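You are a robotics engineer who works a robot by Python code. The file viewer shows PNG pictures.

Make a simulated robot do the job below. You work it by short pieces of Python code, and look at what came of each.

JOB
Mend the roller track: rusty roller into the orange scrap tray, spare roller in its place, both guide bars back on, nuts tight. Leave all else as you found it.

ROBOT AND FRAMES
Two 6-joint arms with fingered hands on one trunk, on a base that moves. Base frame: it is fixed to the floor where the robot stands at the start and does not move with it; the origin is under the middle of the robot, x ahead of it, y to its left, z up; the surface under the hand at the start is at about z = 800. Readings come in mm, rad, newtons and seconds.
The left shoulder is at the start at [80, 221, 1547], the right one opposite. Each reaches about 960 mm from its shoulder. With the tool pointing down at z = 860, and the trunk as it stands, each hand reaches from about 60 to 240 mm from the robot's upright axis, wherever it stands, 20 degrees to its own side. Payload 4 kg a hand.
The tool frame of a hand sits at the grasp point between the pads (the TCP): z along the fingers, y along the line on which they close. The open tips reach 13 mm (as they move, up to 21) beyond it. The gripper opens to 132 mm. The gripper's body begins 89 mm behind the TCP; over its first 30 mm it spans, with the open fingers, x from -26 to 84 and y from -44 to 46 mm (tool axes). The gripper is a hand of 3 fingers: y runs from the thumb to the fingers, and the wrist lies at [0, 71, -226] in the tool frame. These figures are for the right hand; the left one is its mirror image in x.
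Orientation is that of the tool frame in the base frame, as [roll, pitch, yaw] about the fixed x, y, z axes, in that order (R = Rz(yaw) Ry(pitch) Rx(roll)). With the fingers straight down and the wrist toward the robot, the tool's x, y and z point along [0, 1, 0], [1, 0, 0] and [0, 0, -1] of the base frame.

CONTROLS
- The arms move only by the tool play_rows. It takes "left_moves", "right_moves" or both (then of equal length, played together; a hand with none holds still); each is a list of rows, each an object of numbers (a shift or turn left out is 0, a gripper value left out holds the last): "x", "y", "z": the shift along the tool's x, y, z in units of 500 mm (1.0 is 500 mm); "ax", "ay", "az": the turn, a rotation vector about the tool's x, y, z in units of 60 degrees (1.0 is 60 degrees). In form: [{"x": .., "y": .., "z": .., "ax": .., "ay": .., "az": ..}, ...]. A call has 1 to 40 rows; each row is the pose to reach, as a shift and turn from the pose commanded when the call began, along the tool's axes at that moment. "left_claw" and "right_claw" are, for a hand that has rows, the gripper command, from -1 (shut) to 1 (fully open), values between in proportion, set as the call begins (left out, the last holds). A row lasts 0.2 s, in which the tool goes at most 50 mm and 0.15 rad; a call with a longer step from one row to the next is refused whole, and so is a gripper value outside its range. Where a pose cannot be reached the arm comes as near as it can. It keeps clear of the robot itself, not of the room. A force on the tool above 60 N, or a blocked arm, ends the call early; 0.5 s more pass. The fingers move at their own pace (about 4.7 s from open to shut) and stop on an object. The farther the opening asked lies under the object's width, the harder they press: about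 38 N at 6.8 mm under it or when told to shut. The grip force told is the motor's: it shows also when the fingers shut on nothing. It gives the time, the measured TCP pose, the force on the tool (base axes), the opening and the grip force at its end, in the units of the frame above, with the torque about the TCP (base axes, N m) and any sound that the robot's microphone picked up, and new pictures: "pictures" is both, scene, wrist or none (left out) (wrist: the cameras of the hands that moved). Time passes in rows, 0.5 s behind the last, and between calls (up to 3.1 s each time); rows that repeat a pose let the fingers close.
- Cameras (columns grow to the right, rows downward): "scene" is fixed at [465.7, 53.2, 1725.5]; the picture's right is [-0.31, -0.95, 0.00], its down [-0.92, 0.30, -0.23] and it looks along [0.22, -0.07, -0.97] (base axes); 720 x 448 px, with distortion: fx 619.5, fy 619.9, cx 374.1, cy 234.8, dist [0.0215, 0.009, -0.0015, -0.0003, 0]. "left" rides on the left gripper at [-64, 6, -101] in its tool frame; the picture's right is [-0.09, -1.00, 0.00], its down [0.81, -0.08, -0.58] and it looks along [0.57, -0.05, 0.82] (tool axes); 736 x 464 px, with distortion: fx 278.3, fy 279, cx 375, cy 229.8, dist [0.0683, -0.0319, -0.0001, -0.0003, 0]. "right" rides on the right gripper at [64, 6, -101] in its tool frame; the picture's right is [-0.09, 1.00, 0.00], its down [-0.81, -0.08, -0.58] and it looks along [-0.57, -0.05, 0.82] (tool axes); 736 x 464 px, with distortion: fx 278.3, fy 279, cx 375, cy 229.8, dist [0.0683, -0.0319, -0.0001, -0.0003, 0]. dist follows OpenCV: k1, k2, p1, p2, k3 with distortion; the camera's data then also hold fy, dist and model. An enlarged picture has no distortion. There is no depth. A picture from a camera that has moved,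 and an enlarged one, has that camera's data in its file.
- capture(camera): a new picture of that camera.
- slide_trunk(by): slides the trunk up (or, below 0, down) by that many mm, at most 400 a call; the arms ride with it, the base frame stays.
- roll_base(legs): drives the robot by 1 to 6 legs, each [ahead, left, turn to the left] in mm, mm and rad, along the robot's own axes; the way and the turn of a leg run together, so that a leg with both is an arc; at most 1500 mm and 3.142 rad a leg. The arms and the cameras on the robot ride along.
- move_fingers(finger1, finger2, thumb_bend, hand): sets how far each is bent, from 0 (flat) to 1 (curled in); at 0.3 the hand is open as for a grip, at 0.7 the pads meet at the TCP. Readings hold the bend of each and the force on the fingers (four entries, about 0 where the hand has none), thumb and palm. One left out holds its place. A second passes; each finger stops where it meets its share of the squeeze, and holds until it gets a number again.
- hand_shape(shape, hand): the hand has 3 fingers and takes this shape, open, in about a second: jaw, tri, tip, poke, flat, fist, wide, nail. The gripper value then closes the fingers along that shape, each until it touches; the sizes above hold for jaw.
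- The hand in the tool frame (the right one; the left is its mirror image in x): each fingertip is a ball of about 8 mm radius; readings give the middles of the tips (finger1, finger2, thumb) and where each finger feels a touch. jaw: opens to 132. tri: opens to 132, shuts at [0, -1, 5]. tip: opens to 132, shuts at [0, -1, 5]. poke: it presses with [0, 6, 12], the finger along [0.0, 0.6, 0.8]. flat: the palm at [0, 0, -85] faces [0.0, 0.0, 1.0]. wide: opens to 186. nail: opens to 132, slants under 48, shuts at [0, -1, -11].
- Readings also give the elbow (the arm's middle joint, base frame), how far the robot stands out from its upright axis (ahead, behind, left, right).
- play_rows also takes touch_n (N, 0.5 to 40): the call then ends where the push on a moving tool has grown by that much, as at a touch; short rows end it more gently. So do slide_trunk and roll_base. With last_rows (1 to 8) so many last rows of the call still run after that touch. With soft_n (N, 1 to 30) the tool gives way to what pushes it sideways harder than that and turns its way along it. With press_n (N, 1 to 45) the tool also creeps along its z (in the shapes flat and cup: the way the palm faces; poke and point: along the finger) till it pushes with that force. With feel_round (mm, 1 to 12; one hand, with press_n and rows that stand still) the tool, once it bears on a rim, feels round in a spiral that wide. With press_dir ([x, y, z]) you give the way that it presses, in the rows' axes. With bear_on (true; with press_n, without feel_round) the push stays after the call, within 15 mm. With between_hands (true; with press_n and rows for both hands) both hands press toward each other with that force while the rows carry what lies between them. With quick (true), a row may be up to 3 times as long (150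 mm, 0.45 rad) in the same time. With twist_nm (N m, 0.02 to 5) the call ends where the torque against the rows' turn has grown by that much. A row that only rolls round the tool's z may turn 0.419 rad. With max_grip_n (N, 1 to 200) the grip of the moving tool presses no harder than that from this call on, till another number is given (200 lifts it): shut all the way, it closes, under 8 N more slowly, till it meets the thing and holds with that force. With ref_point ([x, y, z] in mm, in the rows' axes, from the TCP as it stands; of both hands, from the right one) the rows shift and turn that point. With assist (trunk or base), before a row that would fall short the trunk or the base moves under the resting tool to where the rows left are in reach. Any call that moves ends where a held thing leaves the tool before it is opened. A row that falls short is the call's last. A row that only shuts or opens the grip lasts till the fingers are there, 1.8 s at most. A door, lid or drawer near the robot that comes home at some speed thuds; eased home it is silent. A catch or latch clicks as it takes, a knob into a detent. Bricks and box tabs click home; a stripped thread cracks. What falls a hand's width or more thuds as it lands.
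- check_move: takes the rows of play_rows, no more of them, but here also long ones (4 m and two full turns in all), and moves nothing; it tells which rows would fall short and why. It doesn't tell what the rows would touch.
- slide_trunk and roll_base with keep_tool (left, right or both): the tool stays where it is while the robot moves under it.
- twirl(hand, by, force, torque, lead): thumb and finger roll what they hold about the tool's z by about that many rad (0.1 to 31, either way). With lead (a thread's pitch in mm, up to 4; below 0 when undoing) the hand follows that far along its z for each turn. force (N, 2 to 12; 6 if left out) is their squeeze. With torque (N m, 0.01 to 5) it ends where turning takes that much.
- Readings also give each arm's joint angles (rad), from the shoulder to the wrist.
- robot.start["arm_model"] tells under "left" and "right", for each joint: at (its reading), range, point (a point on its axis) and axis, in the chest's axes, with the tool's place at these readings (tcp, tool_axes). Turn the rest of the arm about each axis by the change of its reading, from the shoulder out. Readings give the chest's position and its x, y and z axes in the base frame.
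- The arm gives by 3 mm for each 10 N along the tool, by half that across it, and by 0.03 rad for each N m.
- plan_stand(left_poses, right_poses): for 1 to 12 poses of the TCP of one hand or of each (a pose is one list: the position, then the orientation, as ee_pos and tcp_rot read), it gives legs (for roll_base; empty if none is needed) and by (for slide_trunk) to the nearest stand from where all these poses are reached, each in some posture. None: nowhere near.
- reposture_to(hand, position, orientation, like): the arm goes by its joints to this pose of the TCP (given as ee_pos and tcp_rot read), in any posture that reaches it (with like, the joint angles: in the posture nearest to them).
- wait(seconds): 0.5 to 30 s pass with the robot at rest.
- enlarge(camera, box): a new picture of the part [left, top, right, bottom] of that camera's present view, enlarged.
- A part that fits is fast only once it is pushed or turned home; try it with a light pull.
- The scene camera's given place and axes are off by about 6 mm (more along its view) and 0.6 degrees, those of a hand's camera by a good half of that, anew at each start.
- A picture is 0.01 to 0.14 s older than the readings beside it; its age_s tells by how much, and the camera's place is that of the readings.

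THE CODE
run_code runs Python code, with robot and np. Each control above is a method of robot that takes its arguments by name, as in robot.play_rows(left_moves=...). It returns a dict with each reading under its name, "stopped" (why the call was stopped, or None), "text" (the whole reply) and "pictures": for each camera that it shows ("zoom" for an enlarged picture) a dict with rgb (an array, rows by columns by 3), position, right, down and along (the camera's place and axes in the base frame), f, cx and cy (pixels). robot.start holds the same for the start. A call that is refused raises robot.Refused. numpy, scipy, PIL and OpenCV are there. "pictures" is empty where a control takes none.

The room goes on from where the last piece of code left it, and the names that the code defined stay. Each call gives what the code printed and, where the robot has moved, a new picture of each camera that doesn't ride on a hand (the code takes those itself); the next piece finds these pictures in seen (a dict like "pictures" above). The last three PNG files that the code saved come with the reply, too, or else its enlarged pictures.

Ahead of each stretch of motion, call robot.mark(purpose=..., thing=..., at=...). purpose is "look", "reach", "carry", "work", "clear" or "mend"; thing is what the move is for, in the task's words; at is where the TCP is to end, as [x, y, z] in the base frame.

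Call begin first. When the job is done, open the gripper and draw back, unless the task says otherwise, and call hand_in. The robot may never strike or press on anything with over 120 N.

Request:
begin()

```text
The code runs in /workdir/runs/start0.
clock: 0.0
left_ee_pos: [620.6, 278.9, 946.5]
left_tcp_rot: [-3.14, 0.0, 1.57]
left_wrist_force: [1.2, -0.3, 0.3]
left_torque: [0.0, 0.02, 0.04]
left_gripper_width: 132.0
left_gripper_force: 0.1
left_shape: jaw
left_bend: [0.3, 0.3, 0.3]
left_finger forces: [0.0, 0.0, 0.0, 0.0, 0.0, 0.0]
left_fingertips: [[-11.5, 73.5, 4.7], [12.3, 74.4, 4.8], [0.0, -74.9, 3.9]]
left_joint angles: [0.096, 0.806, 0.0, 0.452, -0.066, -1.953, -0.098]
left_elbow: [374.6, 248.5, 1318.9]
right_ee_pos: [611.2, -278.6, 945.6]
right_tcp_rot: [-3.139, 0.0, 1.57]
right_wrist_force: [-0.8, 0.2, -0.4]
right_torque: [0.0, 0.03, -0.04]
right_gripper_width: 131.9
right_gripper_force: 0.0
right_shape: jaw
right_bend: [0.3, 0.3, 0.3]
right_finger forces: [0.1, 0.0, 0.1, 0.1, 0.1, 0.1]
right_fingertips: [[12.1, 73.7, 5.3], [-12.5, 74.7, 5.5], [-0.1, -75.1, 3.7]]
right_joint angles: [0.096, 0.728, 0.0, 0.606, -0.068, -2.025, -0.105]
right_elbow: [357.2, -247.9, 1290.7]
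trunk travel left (down, up): [-799.0, 41.0]
robot x, y, heading: [3.9, -1.4, -0.0]
stands out: [750.0, 290.0, 322.0, 322.0]
chest position: [7.0, 0.4, 1546.8]
chest axes: [[1.0, 0.0, -0.0037], [0.0, 1.0, 0.0], [0.0037, 0.0, 1.0]]
at 0 s; pictures: scene
```

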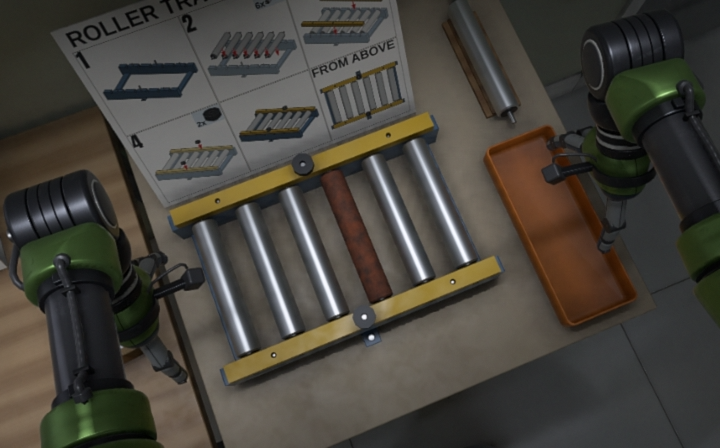

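```python
from PIL import Image
import cv2, json
print(robot.start.keys())
print(robot.start['pictures'].keys())
p=robot.start['pictures']['scene']; print({k:v for k,v in p.items() if k!='rgb'})
print(robot.start['arm_model'])
def zoom(cam,box,name):
    r=robot.enlarge(camera=cam,box=box)
    z=r['pictures']['zoom']
    Image.fromarray(z['rgb']).save(name+'.png')
    return z
z1=zoom('scene',[40,0,420,220],'z1')
z2=zoom('scene',[150,90,530,400],'z2')
z3=zoom('scene',[420,0,660,340],'z3')
print({k:v for k,v in z1.items() if k!='rgb'}, z1['rgb'].shape)
```

```text
dict_keys(['stopped', 'text', 'clock', 'left_ee_pos', 'left_tcp_rot', 'left_wrist_force', 'left_torque', 'left_gripper_width', 'left_gripper_force', 'left_shape', 'left_bend', 'left_finger forces', 'left_fingertips', 'left_joint angles', 'left_elbow', 'right_ee_pos', 'right_tcp_rot', 'right_wrist_force', 'right_torque', 'right_gripper_width', 'right_gripper_force', 'right_shape', 'right_bend', 'right_finger forces', 'right_fingertips', 'right_joint angles', 'right_elbow', 'trunk travel left (down, up)', 'robot x, y, heading', 'stands out', 'chest position', 'chest axes', 'pictures', 'arm_model'])
dict_keys(['scene', 'right', 'left'])
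{'position': array([ 465.7,   53.2, 1725.5]), 'right': array([-0.3102, -0.9507,  0.    ]), 'down': array([-0.9244,  0.3016, -0.2336]), 'along': array([ 0.2221, -0.0725, -0.9723]), 'f': 619.5, 'cx': 374.1, 'cy': 234.8, 'fy': 619.9, 'dist': array([ 0.0215,  0.009 , -0.0015, -0.0003,  0.    ]), 'model': 'radial', 'age_s': 0.043}
{'left': {'at': [0.09564, 0.80704, 0.0, 0.45256, -0.0658, -1.9525, -0.09809], 'range': [[-1.8675, 1.8675], [-1.15192, 2.16421], [0.0, 0.0], [0.03491, 2.56563], [-2.86234, 2.86234], [-2.00713, 2.00713], [-3.00197, 3.00197]], 'point': [[73.8, 220.8, 104.0], [74.2, 220.8, 0.4], [155.4, 228.6, -77.1], [370.8, 249.2, -230.4], [463.2, 258.0, -299.7], [683.8, 279.2, -370.1], [639.1, 279.2, -424.0]], 'axis': [[-0.0037, 0.0, 1.0], [0.0955, -0.9954, 0.0004], [0.0, 0.0, 0.0], [0.0955, -0.9954, 0.0004], [-0.9487, -0.0909, 0.3027], [0.0754, -0.9952, -0.0624], [0.6382, 0.0001, 0.7698]], 'slides': [False, False, False, False, False, False, False], 'tcp': [614.5, 279.1, -596.2], 'tool_axes': [[-0.0001, 1.0, -0.0001], [1.0, 0.0001, 0.0059], [0.0059, -0.0001, -1.0]]}, 'right': {'at': [0.09669, 0.7271, 0.0, 0.60545, -0.06877, -2.02511, -0.10455], 'range': [[-1.8675, 1.8675], [-1.15192, 2.16421], [0.0, 0.0], [0.03491, 2.56563], [-2.86234, 2.86234], [-2.00713, 2.00713], [-3.00197, 3.00197]], 'point': [[73.8, -220.8, 104.0], [74.2, -220.8, 0.4], [149.0, -228.0, -83.3], [351.5, -247.6, -253.4], [448.7, -257.0, -315.8], [673.8, -278.8, -369.8], [629.1, -278.8, -423.7]], 'axis': [[0.0037, 0.0, -1.0], [-0.0965, -0.9953, -0.0004], [0.0, 0.0, 0.0], [-0.0965, -0.9953, -0.0004], [0.9681, -0.0938, -0.2323], [-0.0804, -0.9945, 0.0666], [-0.6381, 0.0001, -0.77]], 'slides': [False, False, False, False, False, False, False], 'tcp': [604.5, -278.8, -595.9], 'tool_axes': [[0.0, 1.0, 0.0001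], [1.0, 0.0, 0.0061], [0.0061, 0.0001, -1.0]]}}
{'position': array([ 465.7,   53.2, 1725.5]), 'right': array([-0.3102, -0.9507,  0.    ]), 'down': array([-0.9244,  0.3016, -0.2336]), 'along': array([ 0.2221, -0.0725, -0.9723]), 'f': 1181.4, 'cx': 632.4, 'cy': 447.1, 'age_s': 0.043} (450, 720, 3)
at 0 s; pictures: z1.png, z2.png, z3.png
```

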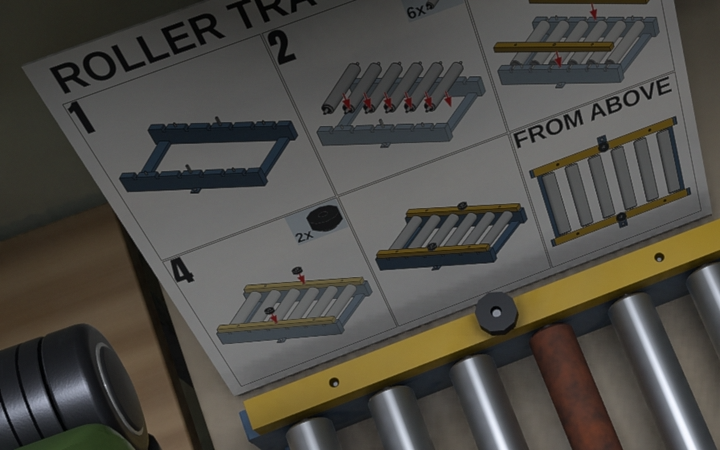

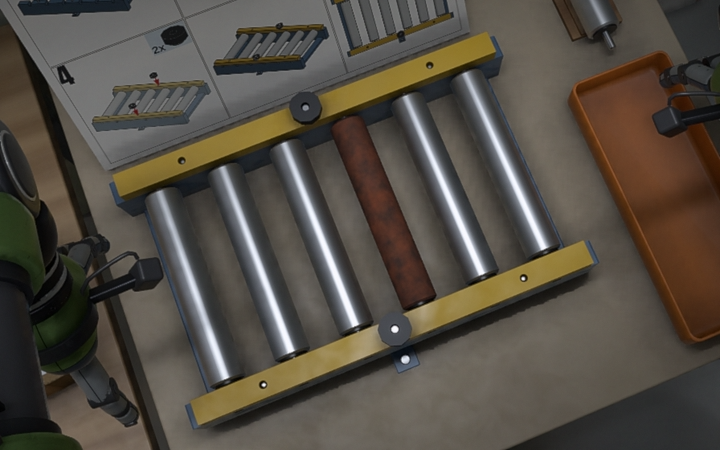

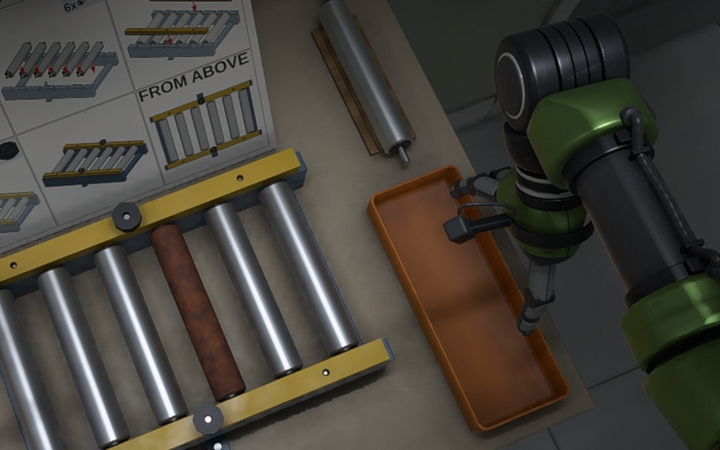

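```python
def cap(cam,name=None,scale=1.5):
    r=robot.capture(camera=cam)
    z=r['pictures'][cam]
    if name:
        im=Image.fromarray(z['rgb'])
        im.save(name+'.png')
    return z
L0=cap('left','L0'); R0=cap('right','R0'); S0=cap('scene')
for z in (L0,R0): print({k:v for k,v in z.items() if k!='rgb'})
z=zoom('scene',[280,0,400,75],'z1')
```

```text
{'position': array([ 627.7,  215. , 1047. ]), 'right': array([-0.9957, -0.0928,  0.0016]), 'down': array([-0.075 ,  0.8141,  0.5759]), 'along': array([-0.0547,  0.5733, -0.8175]), 'f': 278.3, 'cx': 375.0, 'cy': 229.8, 'fy': 279.0, 'dist': array([ 0.0683, -0.0319, -0.0001, -0.0003,  0.    ]), 'model': 'radial', 'age_s': 0.035}
{'position': array([ 617.4, -212.6, 1048.1]), 'right': array([ 0.9957, -0.0926, -0.0016]), 'down': array([-0.075 , -0.8147,  0.5751]), 'along': array([-0.0545, -0.5725, -0.818 ]), 'f': 278.3, 'cx': 375.0, 'cy': 229.8, 'fy': 279.0, 'dist': array([ 0.0683, -0.0319, -0.0001, -0.0003,  0.    ]), 'model': 'radial', 'age_s': 0.034}
at 0 s; pictures: L0.png, R0.png, z1.png
```

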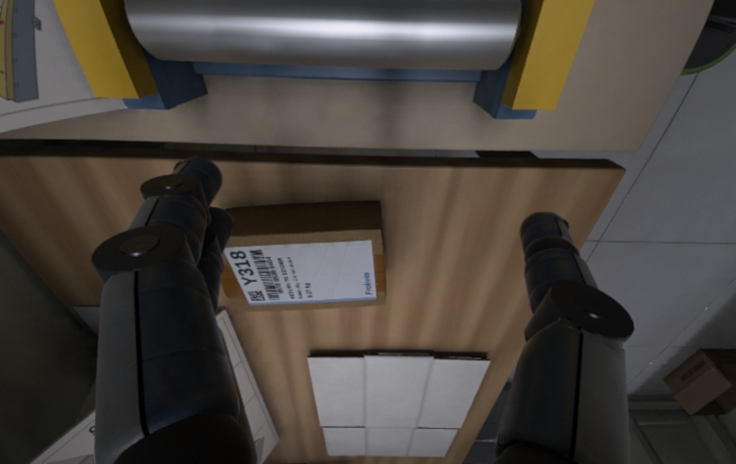

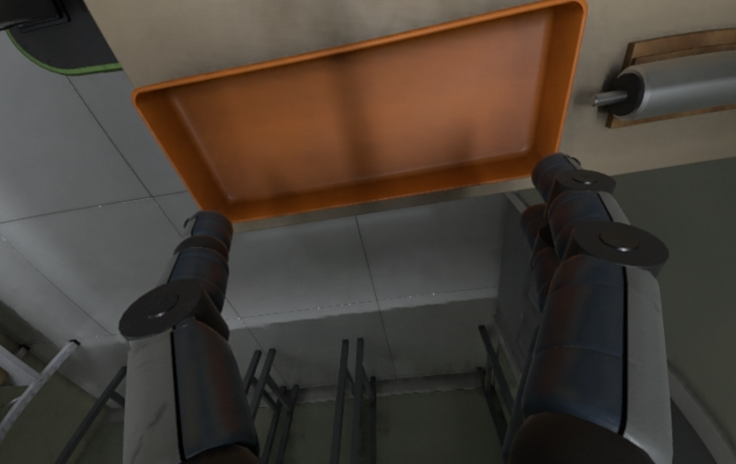

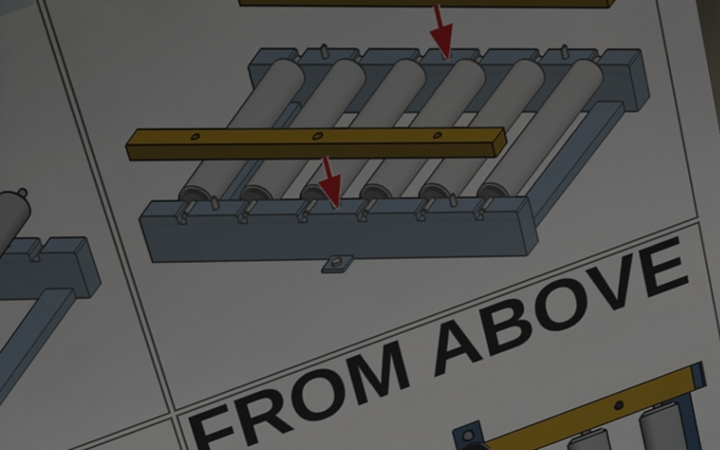

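```python
zn1=zoom('scene',[310,285,430,360],'z1')
zn2=zoom('scene',[245,130,365,205],'z2')
zn3=zoom('scene',[90,45,210,120],'z3')
print({k:v for k,v in zn1.items() if k!='rgb'}, zn1['rgb'].shape)
```

```text
{'position': array([ 465.7,   53.2, 1725.5]), 'right': array([-0.3102, -0.9507,  0.    ]), 'down': array([-0.9244,  0.3016, -0.2336]), 'along': array([ 0.2221, -0.0725, -0.9723]), 'f': 3719.2, 'cx': 384.6, 'cy': -301.3, 'age_s': 0.043} (450, 720, 3)
at 0 s; pictures: z1.png, z2.png, z3.png
```

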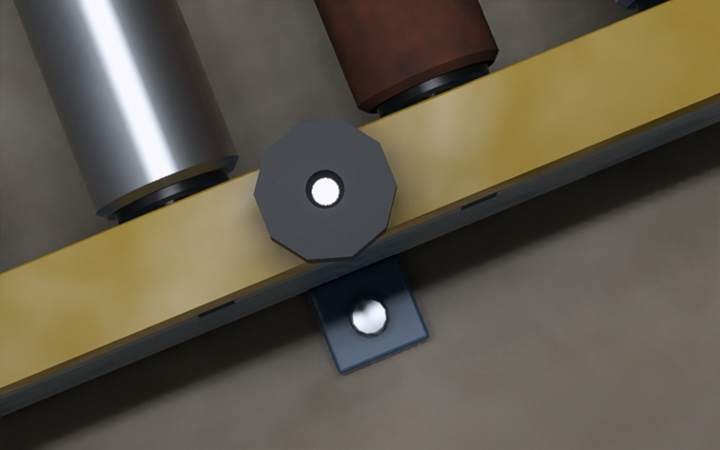

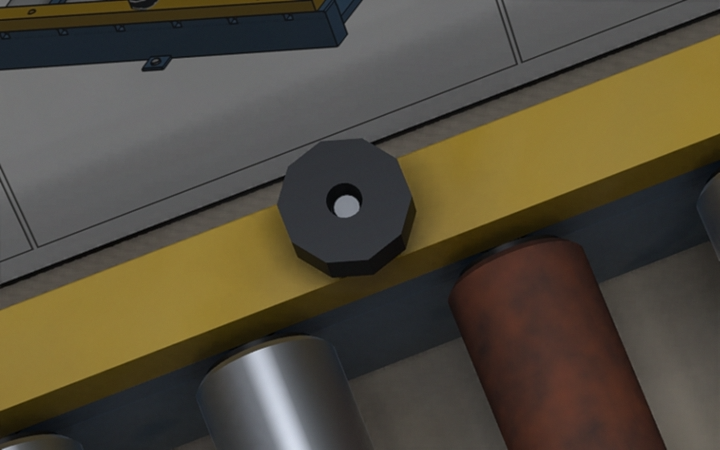

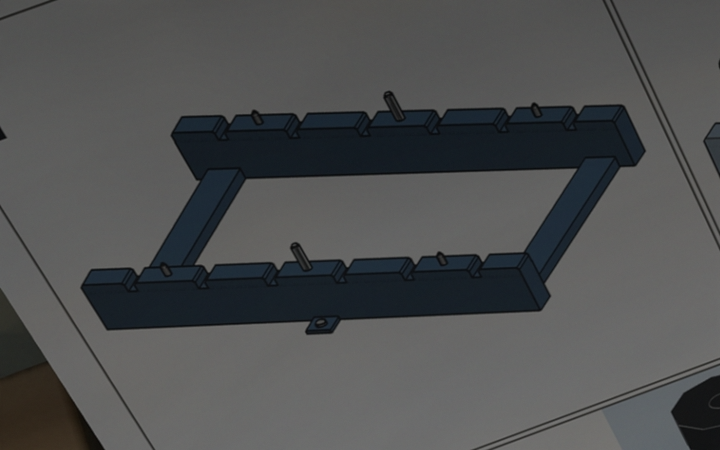

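```python
from scipy.spatial.transform import Rotation as Rot, Slerp
def ray(p,u,v):
    fy=p.get('fy',p['f'])
    if 'dist' in p and p['dist'] is not None:
        K=np.array([[p['f'],0,p['cx']],[0,fy,p['cy']],[0,0,1]])
        x,y=cv2.undistortPoints(np.array([[[u,v]]],float),K,np.array(p['dist'],float))[0,0]
    else:
        x=(u-p['cx'])/p['f']; y=(v-p['cy'])/fy
    d=x*np.array(p['right'])+y*np.array(p['down'])+np.array(p['along'])
    return np.array(p['position'],float),d/np.linalg.norm(d)
def onz(p,u,v,z):
    o,d=ray(p,u,v); return o+d*(z-o[2])/d[2]
def proj(p,X):
    X=np.array(X,float)-np.array(p['position'])
    c=np.array([X@p['right'],X@p['down'],X@p['along']])
    x,y=c[0]/c[2],c[1]/c[2]
    if 'dist' in p and p['dist'] is not None:
        k1,k2,p1,p2,k3=p['dist']; r2=x*x+y*y; s=1+k1*r2+k2*r2*r2+k3*r2**3
        x,y=x*s+2*p1*x*y+p2*(r2+2*x*x), y*s+p1*(r2+2*y*y)+2*p2*x*y
    return np.array([p['cx']+p['f']*x,p['cy']+p.get('fy',p['f'])*y])
def tri(*obs):
    A=np.zeros((3,3));b=np.zeros(3);rs=[]
    for p,u,v in obs:
        o,d=ray(p,u,v);M=np.eye(3)-np.outer(d,d);A+=M;b+=M@o;rs.append((o,d))
    X=np.linalg.solve(A,b)
    return X,[round(float(np.linalg.norm(np.cross(X-o,d))),2) for o,d in rs]
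np.set_printoptions(precision=2,suppress=True)
def bright(z,name,g=0.6):
    a=(255*(z['rgb']/255.)**g).astype(np.uint8); Image.fromarray(a).save(name+'.png')
za=zoom('scene',[190,330,310,405],'z1'); bright(za,'z1')
zb=zoom('scene',[140,180,260,255],'z2'); bright(zb,'z2')
zc=zoom('left',[440,0,680,160],'z3'); bright(zc,'z3')
```

```text
at 0 s; pictures: z1.png, z2.png, z3.png
```

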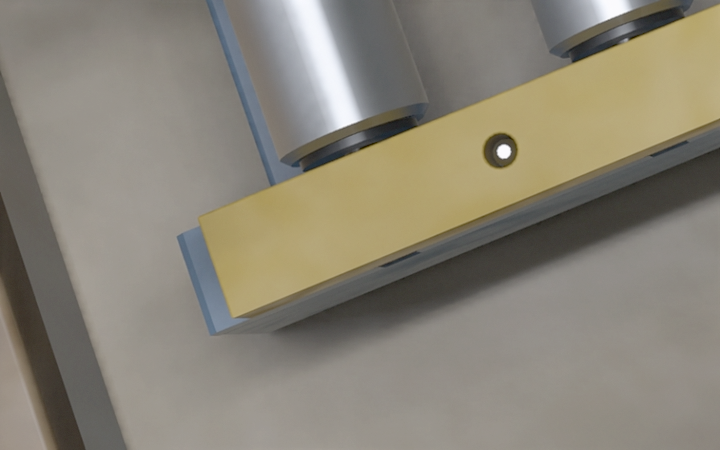

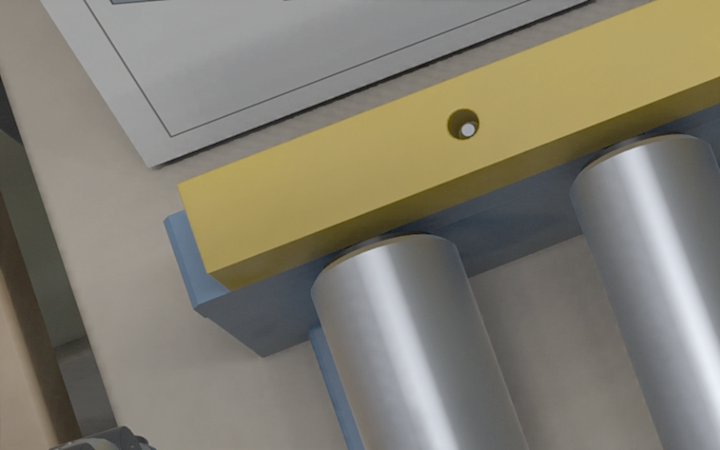

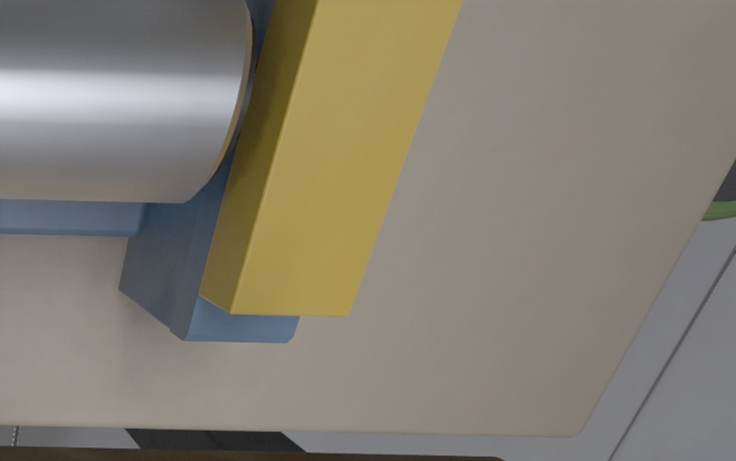

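```python
zd=zoom('left',[20,0,260,160],'z1'); bright(zd,'z1')
ze=zoom('scene',[420,230,540,305],'z2'); bright(ze,'z2')
zf=zoom('scene',[360,90,480,165],'z3'); bright(zf,'z3')
print(tri((za,199,217),(zc,231,314)), tri((za,232,318),(zc,349,316)))
```

```text
(array([549.54, 240.48, 881.46]), [3.38, 3.38]) (array([526.22, 239.13, 880.47]), [3.16, 3.16])
at 0 s; pictures: z1.png, z2.png, z3.png
```

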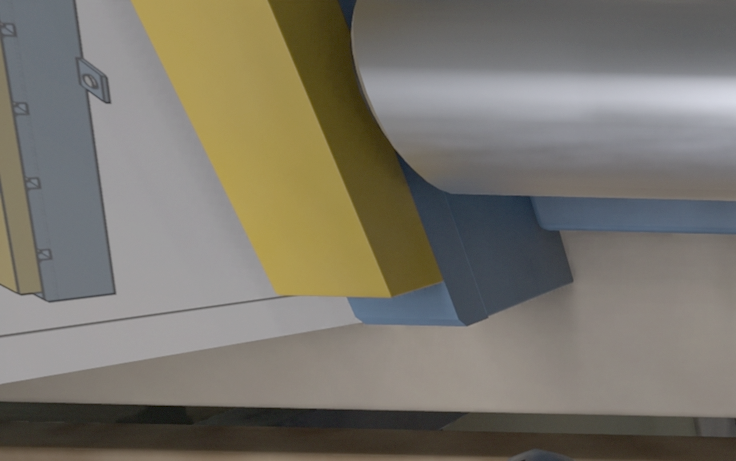

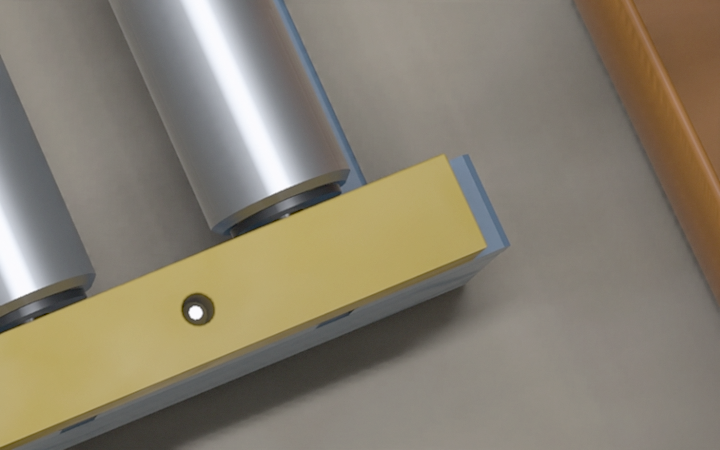

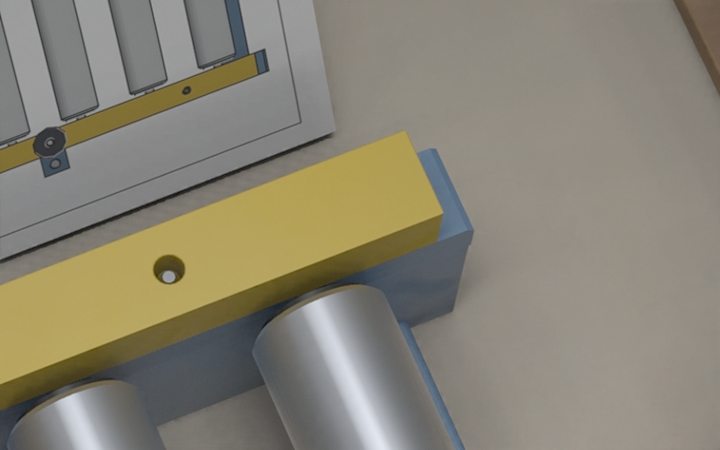

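```python
print('far bar',tri((zb,209,274),(zd,391,296)), tri((zb,179,185),(zd,277,293)))
print('far bar bottom', tri((zb,229,289),(zd,442,281)))
print('rail foot', tri((zb,263,357),(zd,573,281)))
for zz in (875,881,887):
    print(zz)
    for n,(p,u,v) in dict(nl1=(za,199,217),nl2=(za,232,318),nr1=(ze,446,155),nr2=(ze,486,247),fl1=(zb,209,274),fl2=(zb,179,185),fr1=(zf,443,212),fr2=(zf,406,131),hnl=(za,501,151),hnr=(ze,198,309),hfl=(zb,463,124),hfr=(zf,169,269)).items():
        print('  ',n,onz(p,u,v,zz))
    print('  nuts',onz(zn1,325,188,zz+14),onz(zn2,344,200,zz+14))
zg=zoom('scene',[420,0,560,140],'z1'); bright(zg,'z1')
zh=zoom('right',[540,0,736,160],'z2'); bright(zh,'z2')
zi=zoom('scene',[470,110,670,340],'z3'); bright(zi,'z3')
```

```text
far bar (array([765.29, 260.25, 859.39]), [3.06, 3.06]) (array([788.28, 261.29, 861.81]), [3.08, 3.08])
far bar bottom (array([768.1 , 261.64, 836.46]), [2.83, 2.83])
rail foot (array([770.58, 273.49, 768.31]), [3.02, 3.02])
875
   nl1 [550.37 238.44 875.  ]
   nl2 [526.8  237.09 875.  ]
   nr1 [ 578.96 -160.76  875.  ]
   nr2 [ 555.69 -161.89  875.  ]
   fl1 [759.84 253.44 875.  ]
   fl2 [783.29 255.   875.  ]
   fr1 [ 790.02 -145.22  875.  ]
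   fr2 [ 813.11 -143.66  875.  ]
   hnl [543.37 170.2  875.  ]
   hnr [562.73 -93.48 875.  ]
   hfl [777.   187.07 875.  ]
   hfr [796.68 -76.58 875.  ]
  nuts [553.65  38.53 889.  ] [788.11  55.56 889.  ]
881
   nl1 [549.77 237.13 881.  ]
   nl2 [526.37 235.79 881.  ]
   nr1 [ 578.16 -159.25  881.  ]
   nr2 [ 555.06 -160.38  881.  ]
   fl1 [757.77 252.02 881.  ]
   fl2 [781.05 253.57 881.  ]
   fr1 [ 787.73 -143.82  881.  ]
   fr2 [ 810.66 -142.27  881.  ]
   hnl [542.82 169.37 881.  ]
   hnr [562.05 -92.44 881.  ]
   hfl [774.8  186.12 881.  ]
   hfr [794.34 -75.66 881.  ]
  nuts [553.02  38.64 895.  ] [785.8   55.54 895.  ]
887
   nl1 [549.17 235.82 887.  ]
   nl2 [525.94 234.5  887.  ]
   nr1 [ 577.36 -157.74  887.  ]
   nr2 [ 554.42 -158.86  887.  ]
   fl1 [755.69 250.61 887.  ]
   fl2 [778.81 252.15 887.  ]
   fr1 [ 785.44 -142.42  887.  ]
   fr2 [ 808.21 -140.88  887.  ]
   hnl [542.27 168.55 887.  ]
   hnr [561.37 -91.41 887.  ]
   hfl [772.61 185.18 887.  ]
   hfr [792.01 -74.74 887.  ]
  nuts [552.39  38.74 901.  ] [783.48  55.53 901.  ]
at 0 s; pictures: z1.png, z2.png, z3.png
```

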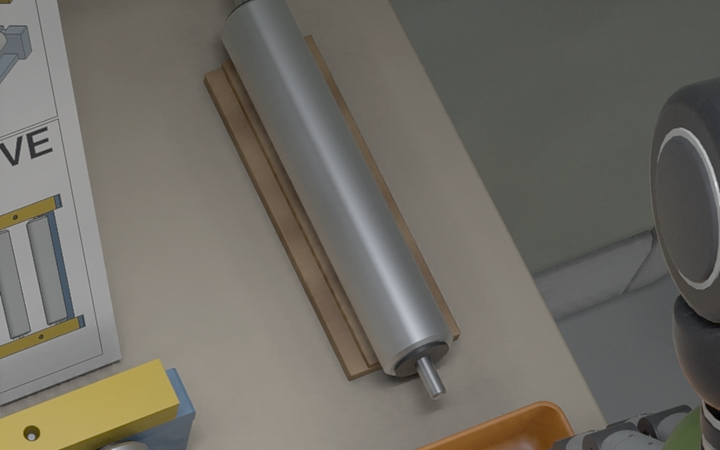

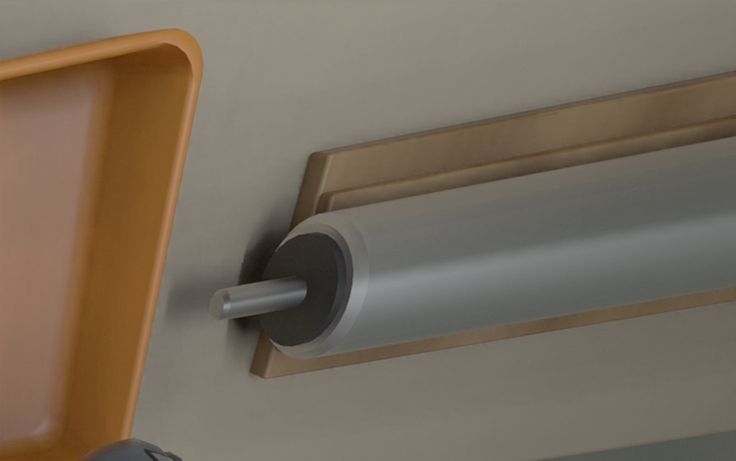

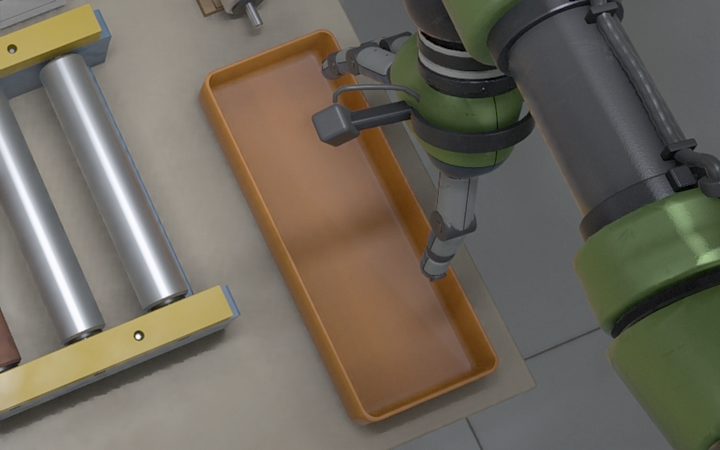

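```python
from PIL import ImageDraw
st=robot.start
def pose(r,h): return np.array(r[h+'_ee_pos'],float), Rot.from_euler('xyz',r[h+'_tcp_rot']).as_matrix()
def tips(r,h):
    P,R=pose(r,h); return [P+R@np.array(t) for t in r[h+'_fingertips']]
def overlay(z,name,pts,rad=8,g=0.5):
    a=(255*(z['rgb']/255.)**g).astype(np.uint8); im=Image.fromarray(a); d=ImageDraw.Draw(im)
    for X in pts:
        u,v=proj(z,X); r=rad*z['f']/((np.array(X)-z['position'])@z['along'])
        d.ellipse([u-r,v-r,u+r,v+r],outline=(255,0,0)); d.point([u,v],fill=(255,0,0))
    im.save(name+'.png')
for h in ('left','right'):
    print([proj(S0,t) for t in tips(st,h)])
zt1=zoom('scene',[550,200,670,275],'z1'); overlay(zt1,'z1',tips(st,'right'))
zt2=zoom('scene',[120,330,240,405],'z2'); overlay(zt2,'z2',tips(st,'left'))
zt3=zoom('scene',[510,115,630,190],'z3'); overlay(zt3,'z3',tips(st,'right')+[R0['position']])
r=robot.capture(camera='scene'); print(r['text']); print(r.keys())
```

```text
[array([160.25, 263.2 ]), array([141.86, 268.21]), array([178.95, 378.99])]
[array([549.5 , 148.73]), array([566.23, 142.76]), array([601.7 , 248.52])]
taken
dict_keys(['stopped', 'text', 'taken', 'pictures'])
at 0 s; pictures: z1.png, z2.png, z3.png
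```

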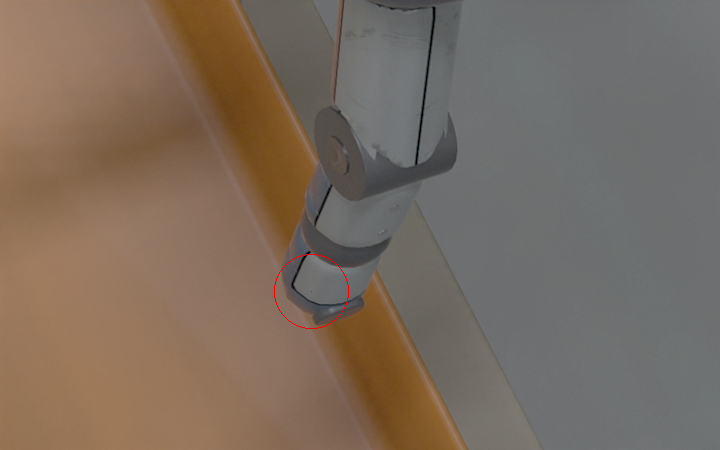

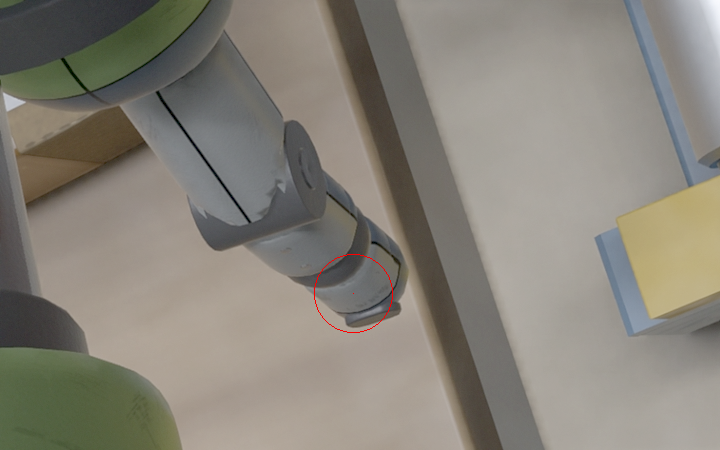

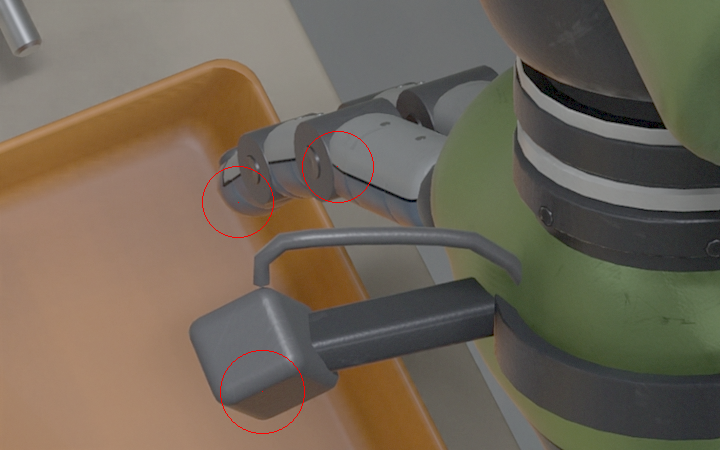

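```python
def multi(zs,name,ptsl=None,cols=2,g=0.45,rad=8):
    ims=[]
    for i,z in enumerate(zs):
        overlay(z,'_t',ptsl[i] if ptsl else [],rad=rad,g=g); ims.append(Image.open('_t.png').copy())
    import os; os.remove('_t.png')
    w=max(i.size[0] for i in ims);h=max(i.size[1] for i in ims)
    rows=(len(ims)+cols-1)//cols
    o=Image.new('RGB',(w*cols,h*rows))
    for i,im in enumerate(ims): o.paste(im,((i%cols)*w,(i//cols)*h))
    o.save(name+'.png'); print('tile',w,h)
def zm(cam,box): return robot.enlarge(camera=cam,box=[int(b) for b in box])['pictures']['zoom']
zl1=zm('left',[110,130,294,246]); zl2=zm('left',[460,180,644,296]); zr1=zm('right',[120,180,304,296]); zr2=zm('right',[460,130,644,246])
multi([zl1,zl2,zr1,zr2],'z1',[tips(st,'left')]*2+[tips(st,'right')]*2)
```

```text
tile 736 461
at 0 s; pictures: z1.png
```

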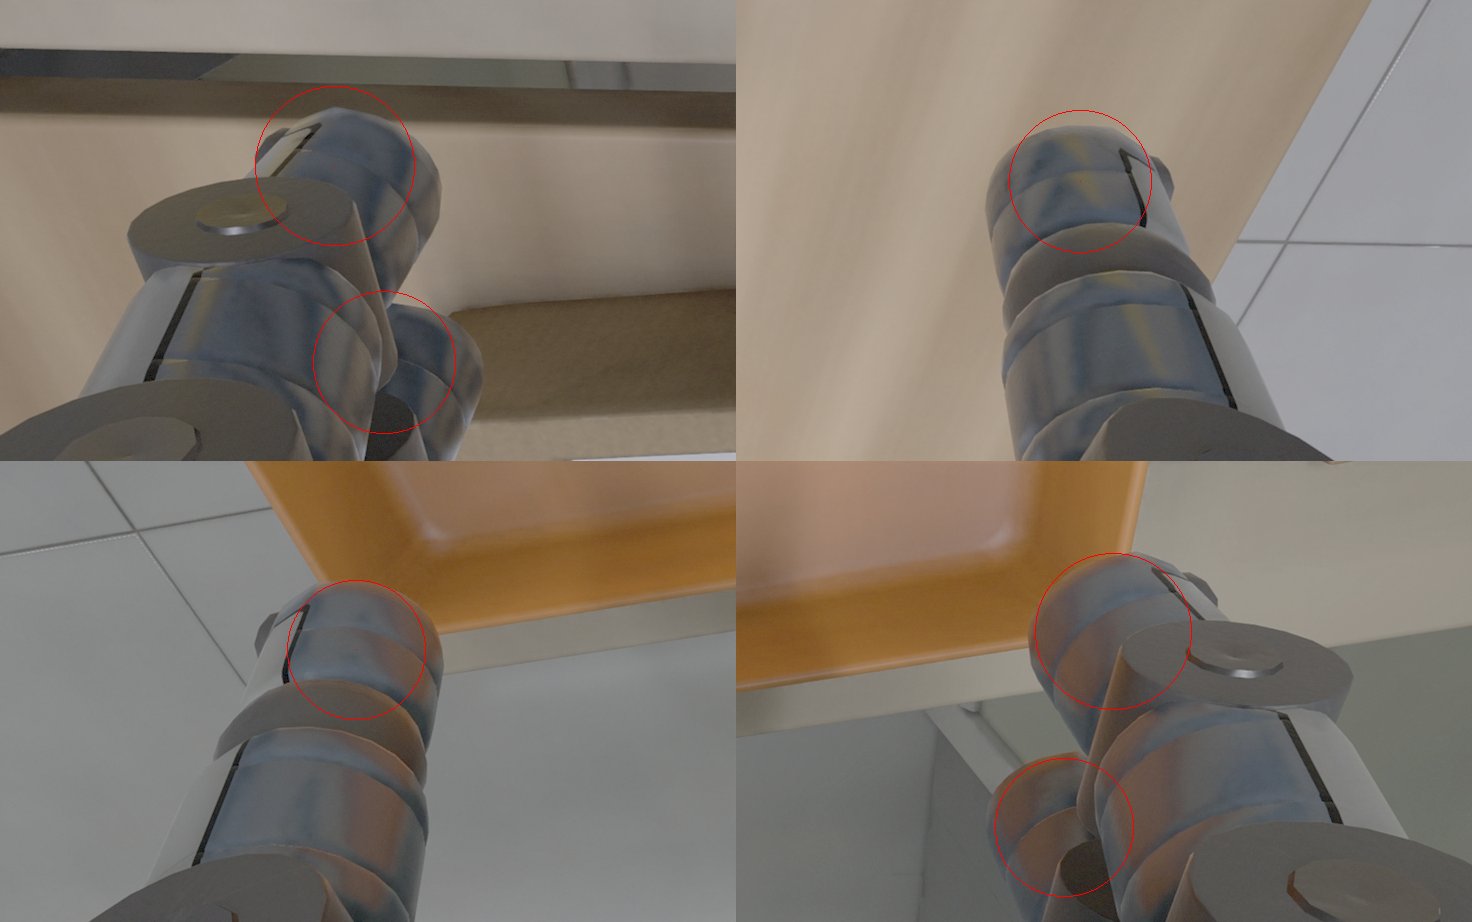

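```python
from scipy.optimize import least_squares
CAL={'scene':np.zeros(6),'left':np.zeros(6),'right':np.zeros(6)}
def corr(p,cam,c=None):
    c=CAL[cam] if c is None else c
    M=np.array([p['right'],p['down'],p['along']]).T
    q=dict(p); q['position']=np.array(p['position'])+M@c[:3]
    M2=M@Rot.from_rotvec(np.radians(c[3:])).as_matrix()
    q['right'],q['down'],q['along']=M2.T
    return q
G=dict(cx=665,cy=50,yaw=4.1,zt=878,bl=400,bw=24,sp=234,bh=18,ztab=800,ph=132,nh=14,rl=412,
       ax=780,ay=-290,az=830,k1x=800,k1y=-250,k2x=800,k2y=-310,kz=806)
def T(g,u,v,z):
    a=np.radians(g['yaw']); return np.array([g['cx']+u*np.cos(a)-v*np.sin(a), g['cy']+u*np.sin(a)+v*np.cos(a), z])
def bc(side,io,lr,top=1): return lambda g:T(g,side*(g['sp']/2+io*g['bw']/2),lr*g['bl']/2,g['zt']-(0 if top else g['bh']))
def hole(side,lr): return lambda g:T(g,side*g['sp']/2,lr*g['ph'],g['zt'])
def nut(side): return lambda g:T(g,side*g['sp']/2,0,g['zt']+g['nh'])
def fix(X): return lambda g:np.array(X)
tl=tips(st,'left');tr=tips(st,'right')
OBS=[('scene',za,199,217,bc(-1,-1,1),2),('scene',za,232,318,bc(-1,1,1),2),('scene',ze,446,155,bc(-1,-1,-1),2),('scene',ze,486,247,bc(-1,1,-1),2),
('scene',zb,209,274,bc(1,-1,1),2),('scene',zb,179,185,bc(1,1,1),2),('scene',zf,443,212,bc(1,-1,-1),2),('scene',zf,406,131,bc(1,1,-1),2),
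('scene',zb,229,289,bc(1,-1,1,0),2),('scene',zf,438,241,bc(1,-1,-1,0),2),
('scene',za,501,151,hole(-1,1),2),('scene',ze,198,309,hole(-1,-1),2),('scene',zb,463,124,hole(1,1),2),('scene',zf,169,269,hole(1,-1),2),
('scene',zn1,325,188,nut(-1),2),('scene',zn2,344,200,nut(1),2),
('left',zc,231,314,bc(-1,-1,1),2),('left',zc,349,316,bc(-1,1,1),2),('left',zc,199,294,bc(-1,-1,1,0),2),
('left',zd,391,296,bc(1,-1,1),2),('left',zd,277,293,bc(1,1,1),2),('left',zd,442,281,bc(1,-1,1,0),2),
('scene',zb,263,357,lambda g:T(g,g['sp']/2-g['bw']/2,g['rl']/2,g['ztab']),3),('left',zd,573,281,lambda g:T(g,g['sp']/2-g['bw']/2,g['rl']/2,g['ztab']),3),
('scene',zf,454,310,lambda g:T(g,g['sp']/2-g['bw']/2,-g['rl']/2,g['ztab']),3),
('left',zc,119,290,lambda g:T(g,-g['sp']/2+g['bw']/2,g['rl']/2,g['ztab']),3),
('scene',zt1,325,273,fix(tr[2]),8),('scene',zt2,368,275,fix(tl[2]),8),('scene',zt3,255,178,fix(tr[0]),8),
('left',zl1,345,186,fix(tl[0]),10),('left',zl2,1075-736,198,fix(tl[2]),10),('right',zr1,360,653-461,fix(tr[2]),10),('right',zr2,1118-736,632-461,fix(tr[0]),10),
('scene',zg,438,393,lambda g:np.array([g['ax'],g['ay'],g['az']]),3),('right',zh,217,305,lambda g:np.array([g['ax'],g['ay'],g['az']]),3),
('scene',zg,350,378,lambda g:np.array([g['k1x'],g['k1y'],g['kz']]),3),('right',zh,328,153,lambda g:np.array([g['k1x'],g['k1y'],g['kz']]),3),
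('scene',zg,461,334,lambda g:np.array([g['k2x'],g['k2y'],g['kz']]),3),('right',zh,265,378,lambda g:np.array([g['k2x'],g['k2y'],g['kz']]),3),
]
EXTRA=[]
def BA(verbose=True):
    keys=list(G); cams=list(CAL)
    x0=np.r_[[G[k] for k in keys],np.concatenate([CAL[c] for c in cams])]
    def unpack(x): return dict(zip(keys,x[:len(keys)])),{c:x[len(keys)+6*i:len(keys)+6*i+6] for i,c in enumerate(cams)}
    def res(x):
        g,C=unpack(x);r=[]
        for cam,p,u,v,f,s in OBS: r+=list((proj(corr(p,cam,C[cam]),f(g))-[u,v])/s)
        r+=list(C['scene']/[4,4,7,.4,.4,.4])+list(C['left']/[2,2,3,.25,.25,.25])+list(C['right']/[2,2,3,.25,.25,.25])
        for e in EXTRA: r+=list(np.atleast_1d(e(g)))
        return np.array(r)
    s=least_squares(res,x0); g,C=unpack(s.x); G.update(g); CAL.update(C)
    sd=np.sqrt(np.diag(np.linalg.pinv(s.jac.T@s.jac)))
    if verbose:
        print({k:(round(float(g[k]),2),round(float(sd[i]),2)) for i,k in enumerate(keys)}); print(C); print('res',np.round(s.fun[:2*len(OBS)],1))
BA()
```

```text
{'cx': (665.84, 0.75), 'cy': (51.33, 0.61), 'yaw': (4.19, 0.12), 'zt': (874.15, 1.51), 'bl': (399.27, 1.29), 'bw': (23.47, 0.27), 'sp': (233.71, 0.83), 'bh': (17.2, 0.6), 'ztab': (801.36, 2.05), 'ph': (131.94, 0.48), 'nh': (18.1, 1.35), 'rl': (418.63, 1.65), 'ax': (770.74, 3.86), 'ay': (-271.43, 2.19), 'az': (822.24, 6.63), 'k1x': (795.89, 3.17), 'k1y': (-238.66, 1.43), 'k2x': (801.17, 3.2), 'k2y': (-297.86, 2.23), 'kz': (809.38, 5.1)}
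{'scene': array([ 1.57,  1.37,  1.44, -0.25, -0.3 , -0.01]), 'left': array([-0.28, -1.49, -1.34,  0.04, -0.06, -0.21]), 'right': array([-0.29, -0.1 ,  0.15, -0.03, -0.03,  0.06])}
res [-0.1  0.2  0.6 -0.4 -1.  -0.3  0.3 -0.2 -0.6 -0.4 -0.9 -0.3  0.5  0.4
 -0.  -0.3  0.7  0.8 -0.1 -0.2 -0.  -0.2  0.   0.4  0.2  0.2  0.4  0.3
  0.1  0.6  0.2 -0.3  0.2 -0.5 -0.8 -0.1  0.6  0.4 -0.1  0.1 -0.2  0.3
 -0.  -0.1 -0.2 -0.1  0.   0.1 -0.3  0.1 -0.1  0.   0.5 -0.5 -0.2 -0.6
  0.  -0.   0.4 -0.4  0.3 -0.  -0.1 -0.2 -0.  -0.1 -0.2  0.2  0.1  0.2
  0.2  0.   0.  -0.1 -0.4 -0.1 -0.1  0.2]
at 0 s; pictures: none, as the robot has not moved
```

```python
def S(p,u,v,z): return onz(corr(p,'scene'),u,v,z)
print('table near right',S(zi,535,385,800),' near edge',S(S0,330,445,800),'near left',onz(corr(zc,'left'),578,436,800))
print('table left',S(za,126,449,800),S(zb,0,55,800),'right',S(zg,390,0,800))
for z in (825,830,835): print('tray',z,[S(zi,u,v,z) for u,v in ((203,77),(332,28),(500,368),(366,424))], [onz(corr(R0,'right'),u,v,z) for u,v in ((588,-5),(131,91))])
print('board foot',S(zb,151,166,801),S(zf,335,132,801))
# board plane: left edge direction
a=S(zb,151,166,801);b=S(zf,335,132,801);e=(a-b)/np.linalg.norm(a-b)
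o,d=ray(corr(S0,'scene'),52,33); t=((a-o)@e)/(d@e); top=o+t*d; print('board top left',top, np.degrees(np.arctan2(top[2]-a[2],np.linalg.norm((top-a)[:2]))))
print('base',[onz(corr(R0,'right'),u,v,z) for z in (50,150,250) for u,v in ((120,67),(60,72))])
print('base',[onz(corr(L0,'left'),u,v,z) for z in (50,150,250) for u,v in ((685,72),(725,58))])
for z in (822,826): print('spare',S(zg,438,393,z),S(zg,421,358,z),S(zg,252,0,z))
print('cradle',[S(zg,u,v,806) for u,v in ((350,378),(461,334),(204,73),(311,35))])
zr=zm('scene',[280,160,440,310]); zq=zm('scene',[220,0,340,75]);zq2=zm('scene',[170,90,260,146]); zq3=zm('scene',[430,0,520,56])
multi([zr,zq,zq2,zq3],'z1',g=0.55)
```

```text
table near right [ 438.6  -374.08  800.  ]  near edge [401.18 143.13 800.  ] near left [390.38 280.21 800.  ]
table left [506.36 289.95 800.  ] [855.42 313.6  800.  ] right [ 990.97 -334.61  800.  ]
tray 825 [array([ 742.  , -213.81,  825.  ]), array([ 748.95, -325.23,  825.  ]), array([ 458.88, -343.08,  825.  ]), array([ 451.28, -233.27,  825.  ])] [array([ 745.83, -209.21,  825.  ]), array([ 441.6 , -233.56,  825.  ])]
tray 830 [array([ 740.46, -212.33,  830.  ]), array([ 747.37, -323.13,  830.  ]), array([ 458.91, -340.88,  830.  ]), array([ 451.35, -231.68,  830.  ])] [array([ 742.95, -209.28,  830.  ]), array([ 445.53, -233.09,  830.  ])]
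tray 835 [array([ 738.91, -210.85,  835.  ]), array([ 745.78, -321.03,  835.  ]), array([ 458.94, -338.68,  835.  ]), array([ 451.43, -230.1 ,  835.  ])] [array([ 740.06, -209.36,  835.  ]), array([ 449.47, -232.62,  835.  ])]
board foot [813.59 282.99 801.  ] [ 843.85 -136.68  801.  ]
board top left [ 966.02  293.98 1058.36] 59.296194297678525
base [array([-163.14, -240.59,   50.  ]), array([-357.75, -233.33,   50.  ]), array([ -84.95, -237.78,  150.  ]), array([-260.06, -231.25,  150.  ]), array([  -6.76, -234.97,  250.  ]), array([-162.37, -229.17,  250.  ])]
base [array([-326.46,  233.61,   50.  ]), array([-431.04,  179.02,   50.  ]), array([-230.74,  231.55,  150.  ]), array([-324.82,  182.43,  150.  ]), array([-135.01,  229.49,  250.  ]), array([-218.61,  185.85,  250.  ])]
spare [ 771.01 -271.98  822.  ] [ 790.58 -270.68  822.  ] [1000.25 -259.01  822.  ]
spare [ 769.65 -270.54  826.  ] [ 789.14 -269.25  826.  ] [ 997.87 -257.63  826.  ]
cradle [array([ 797.3 , -239.47,  806.  ]), array([ 802.19, -299.73,  806.  ]), array([ 977.78, -227.02,  806.  ]), array([ 981.22, -286.45,  806.  ])]
tile 720 450
at 0 s; pictures: z1.png
```

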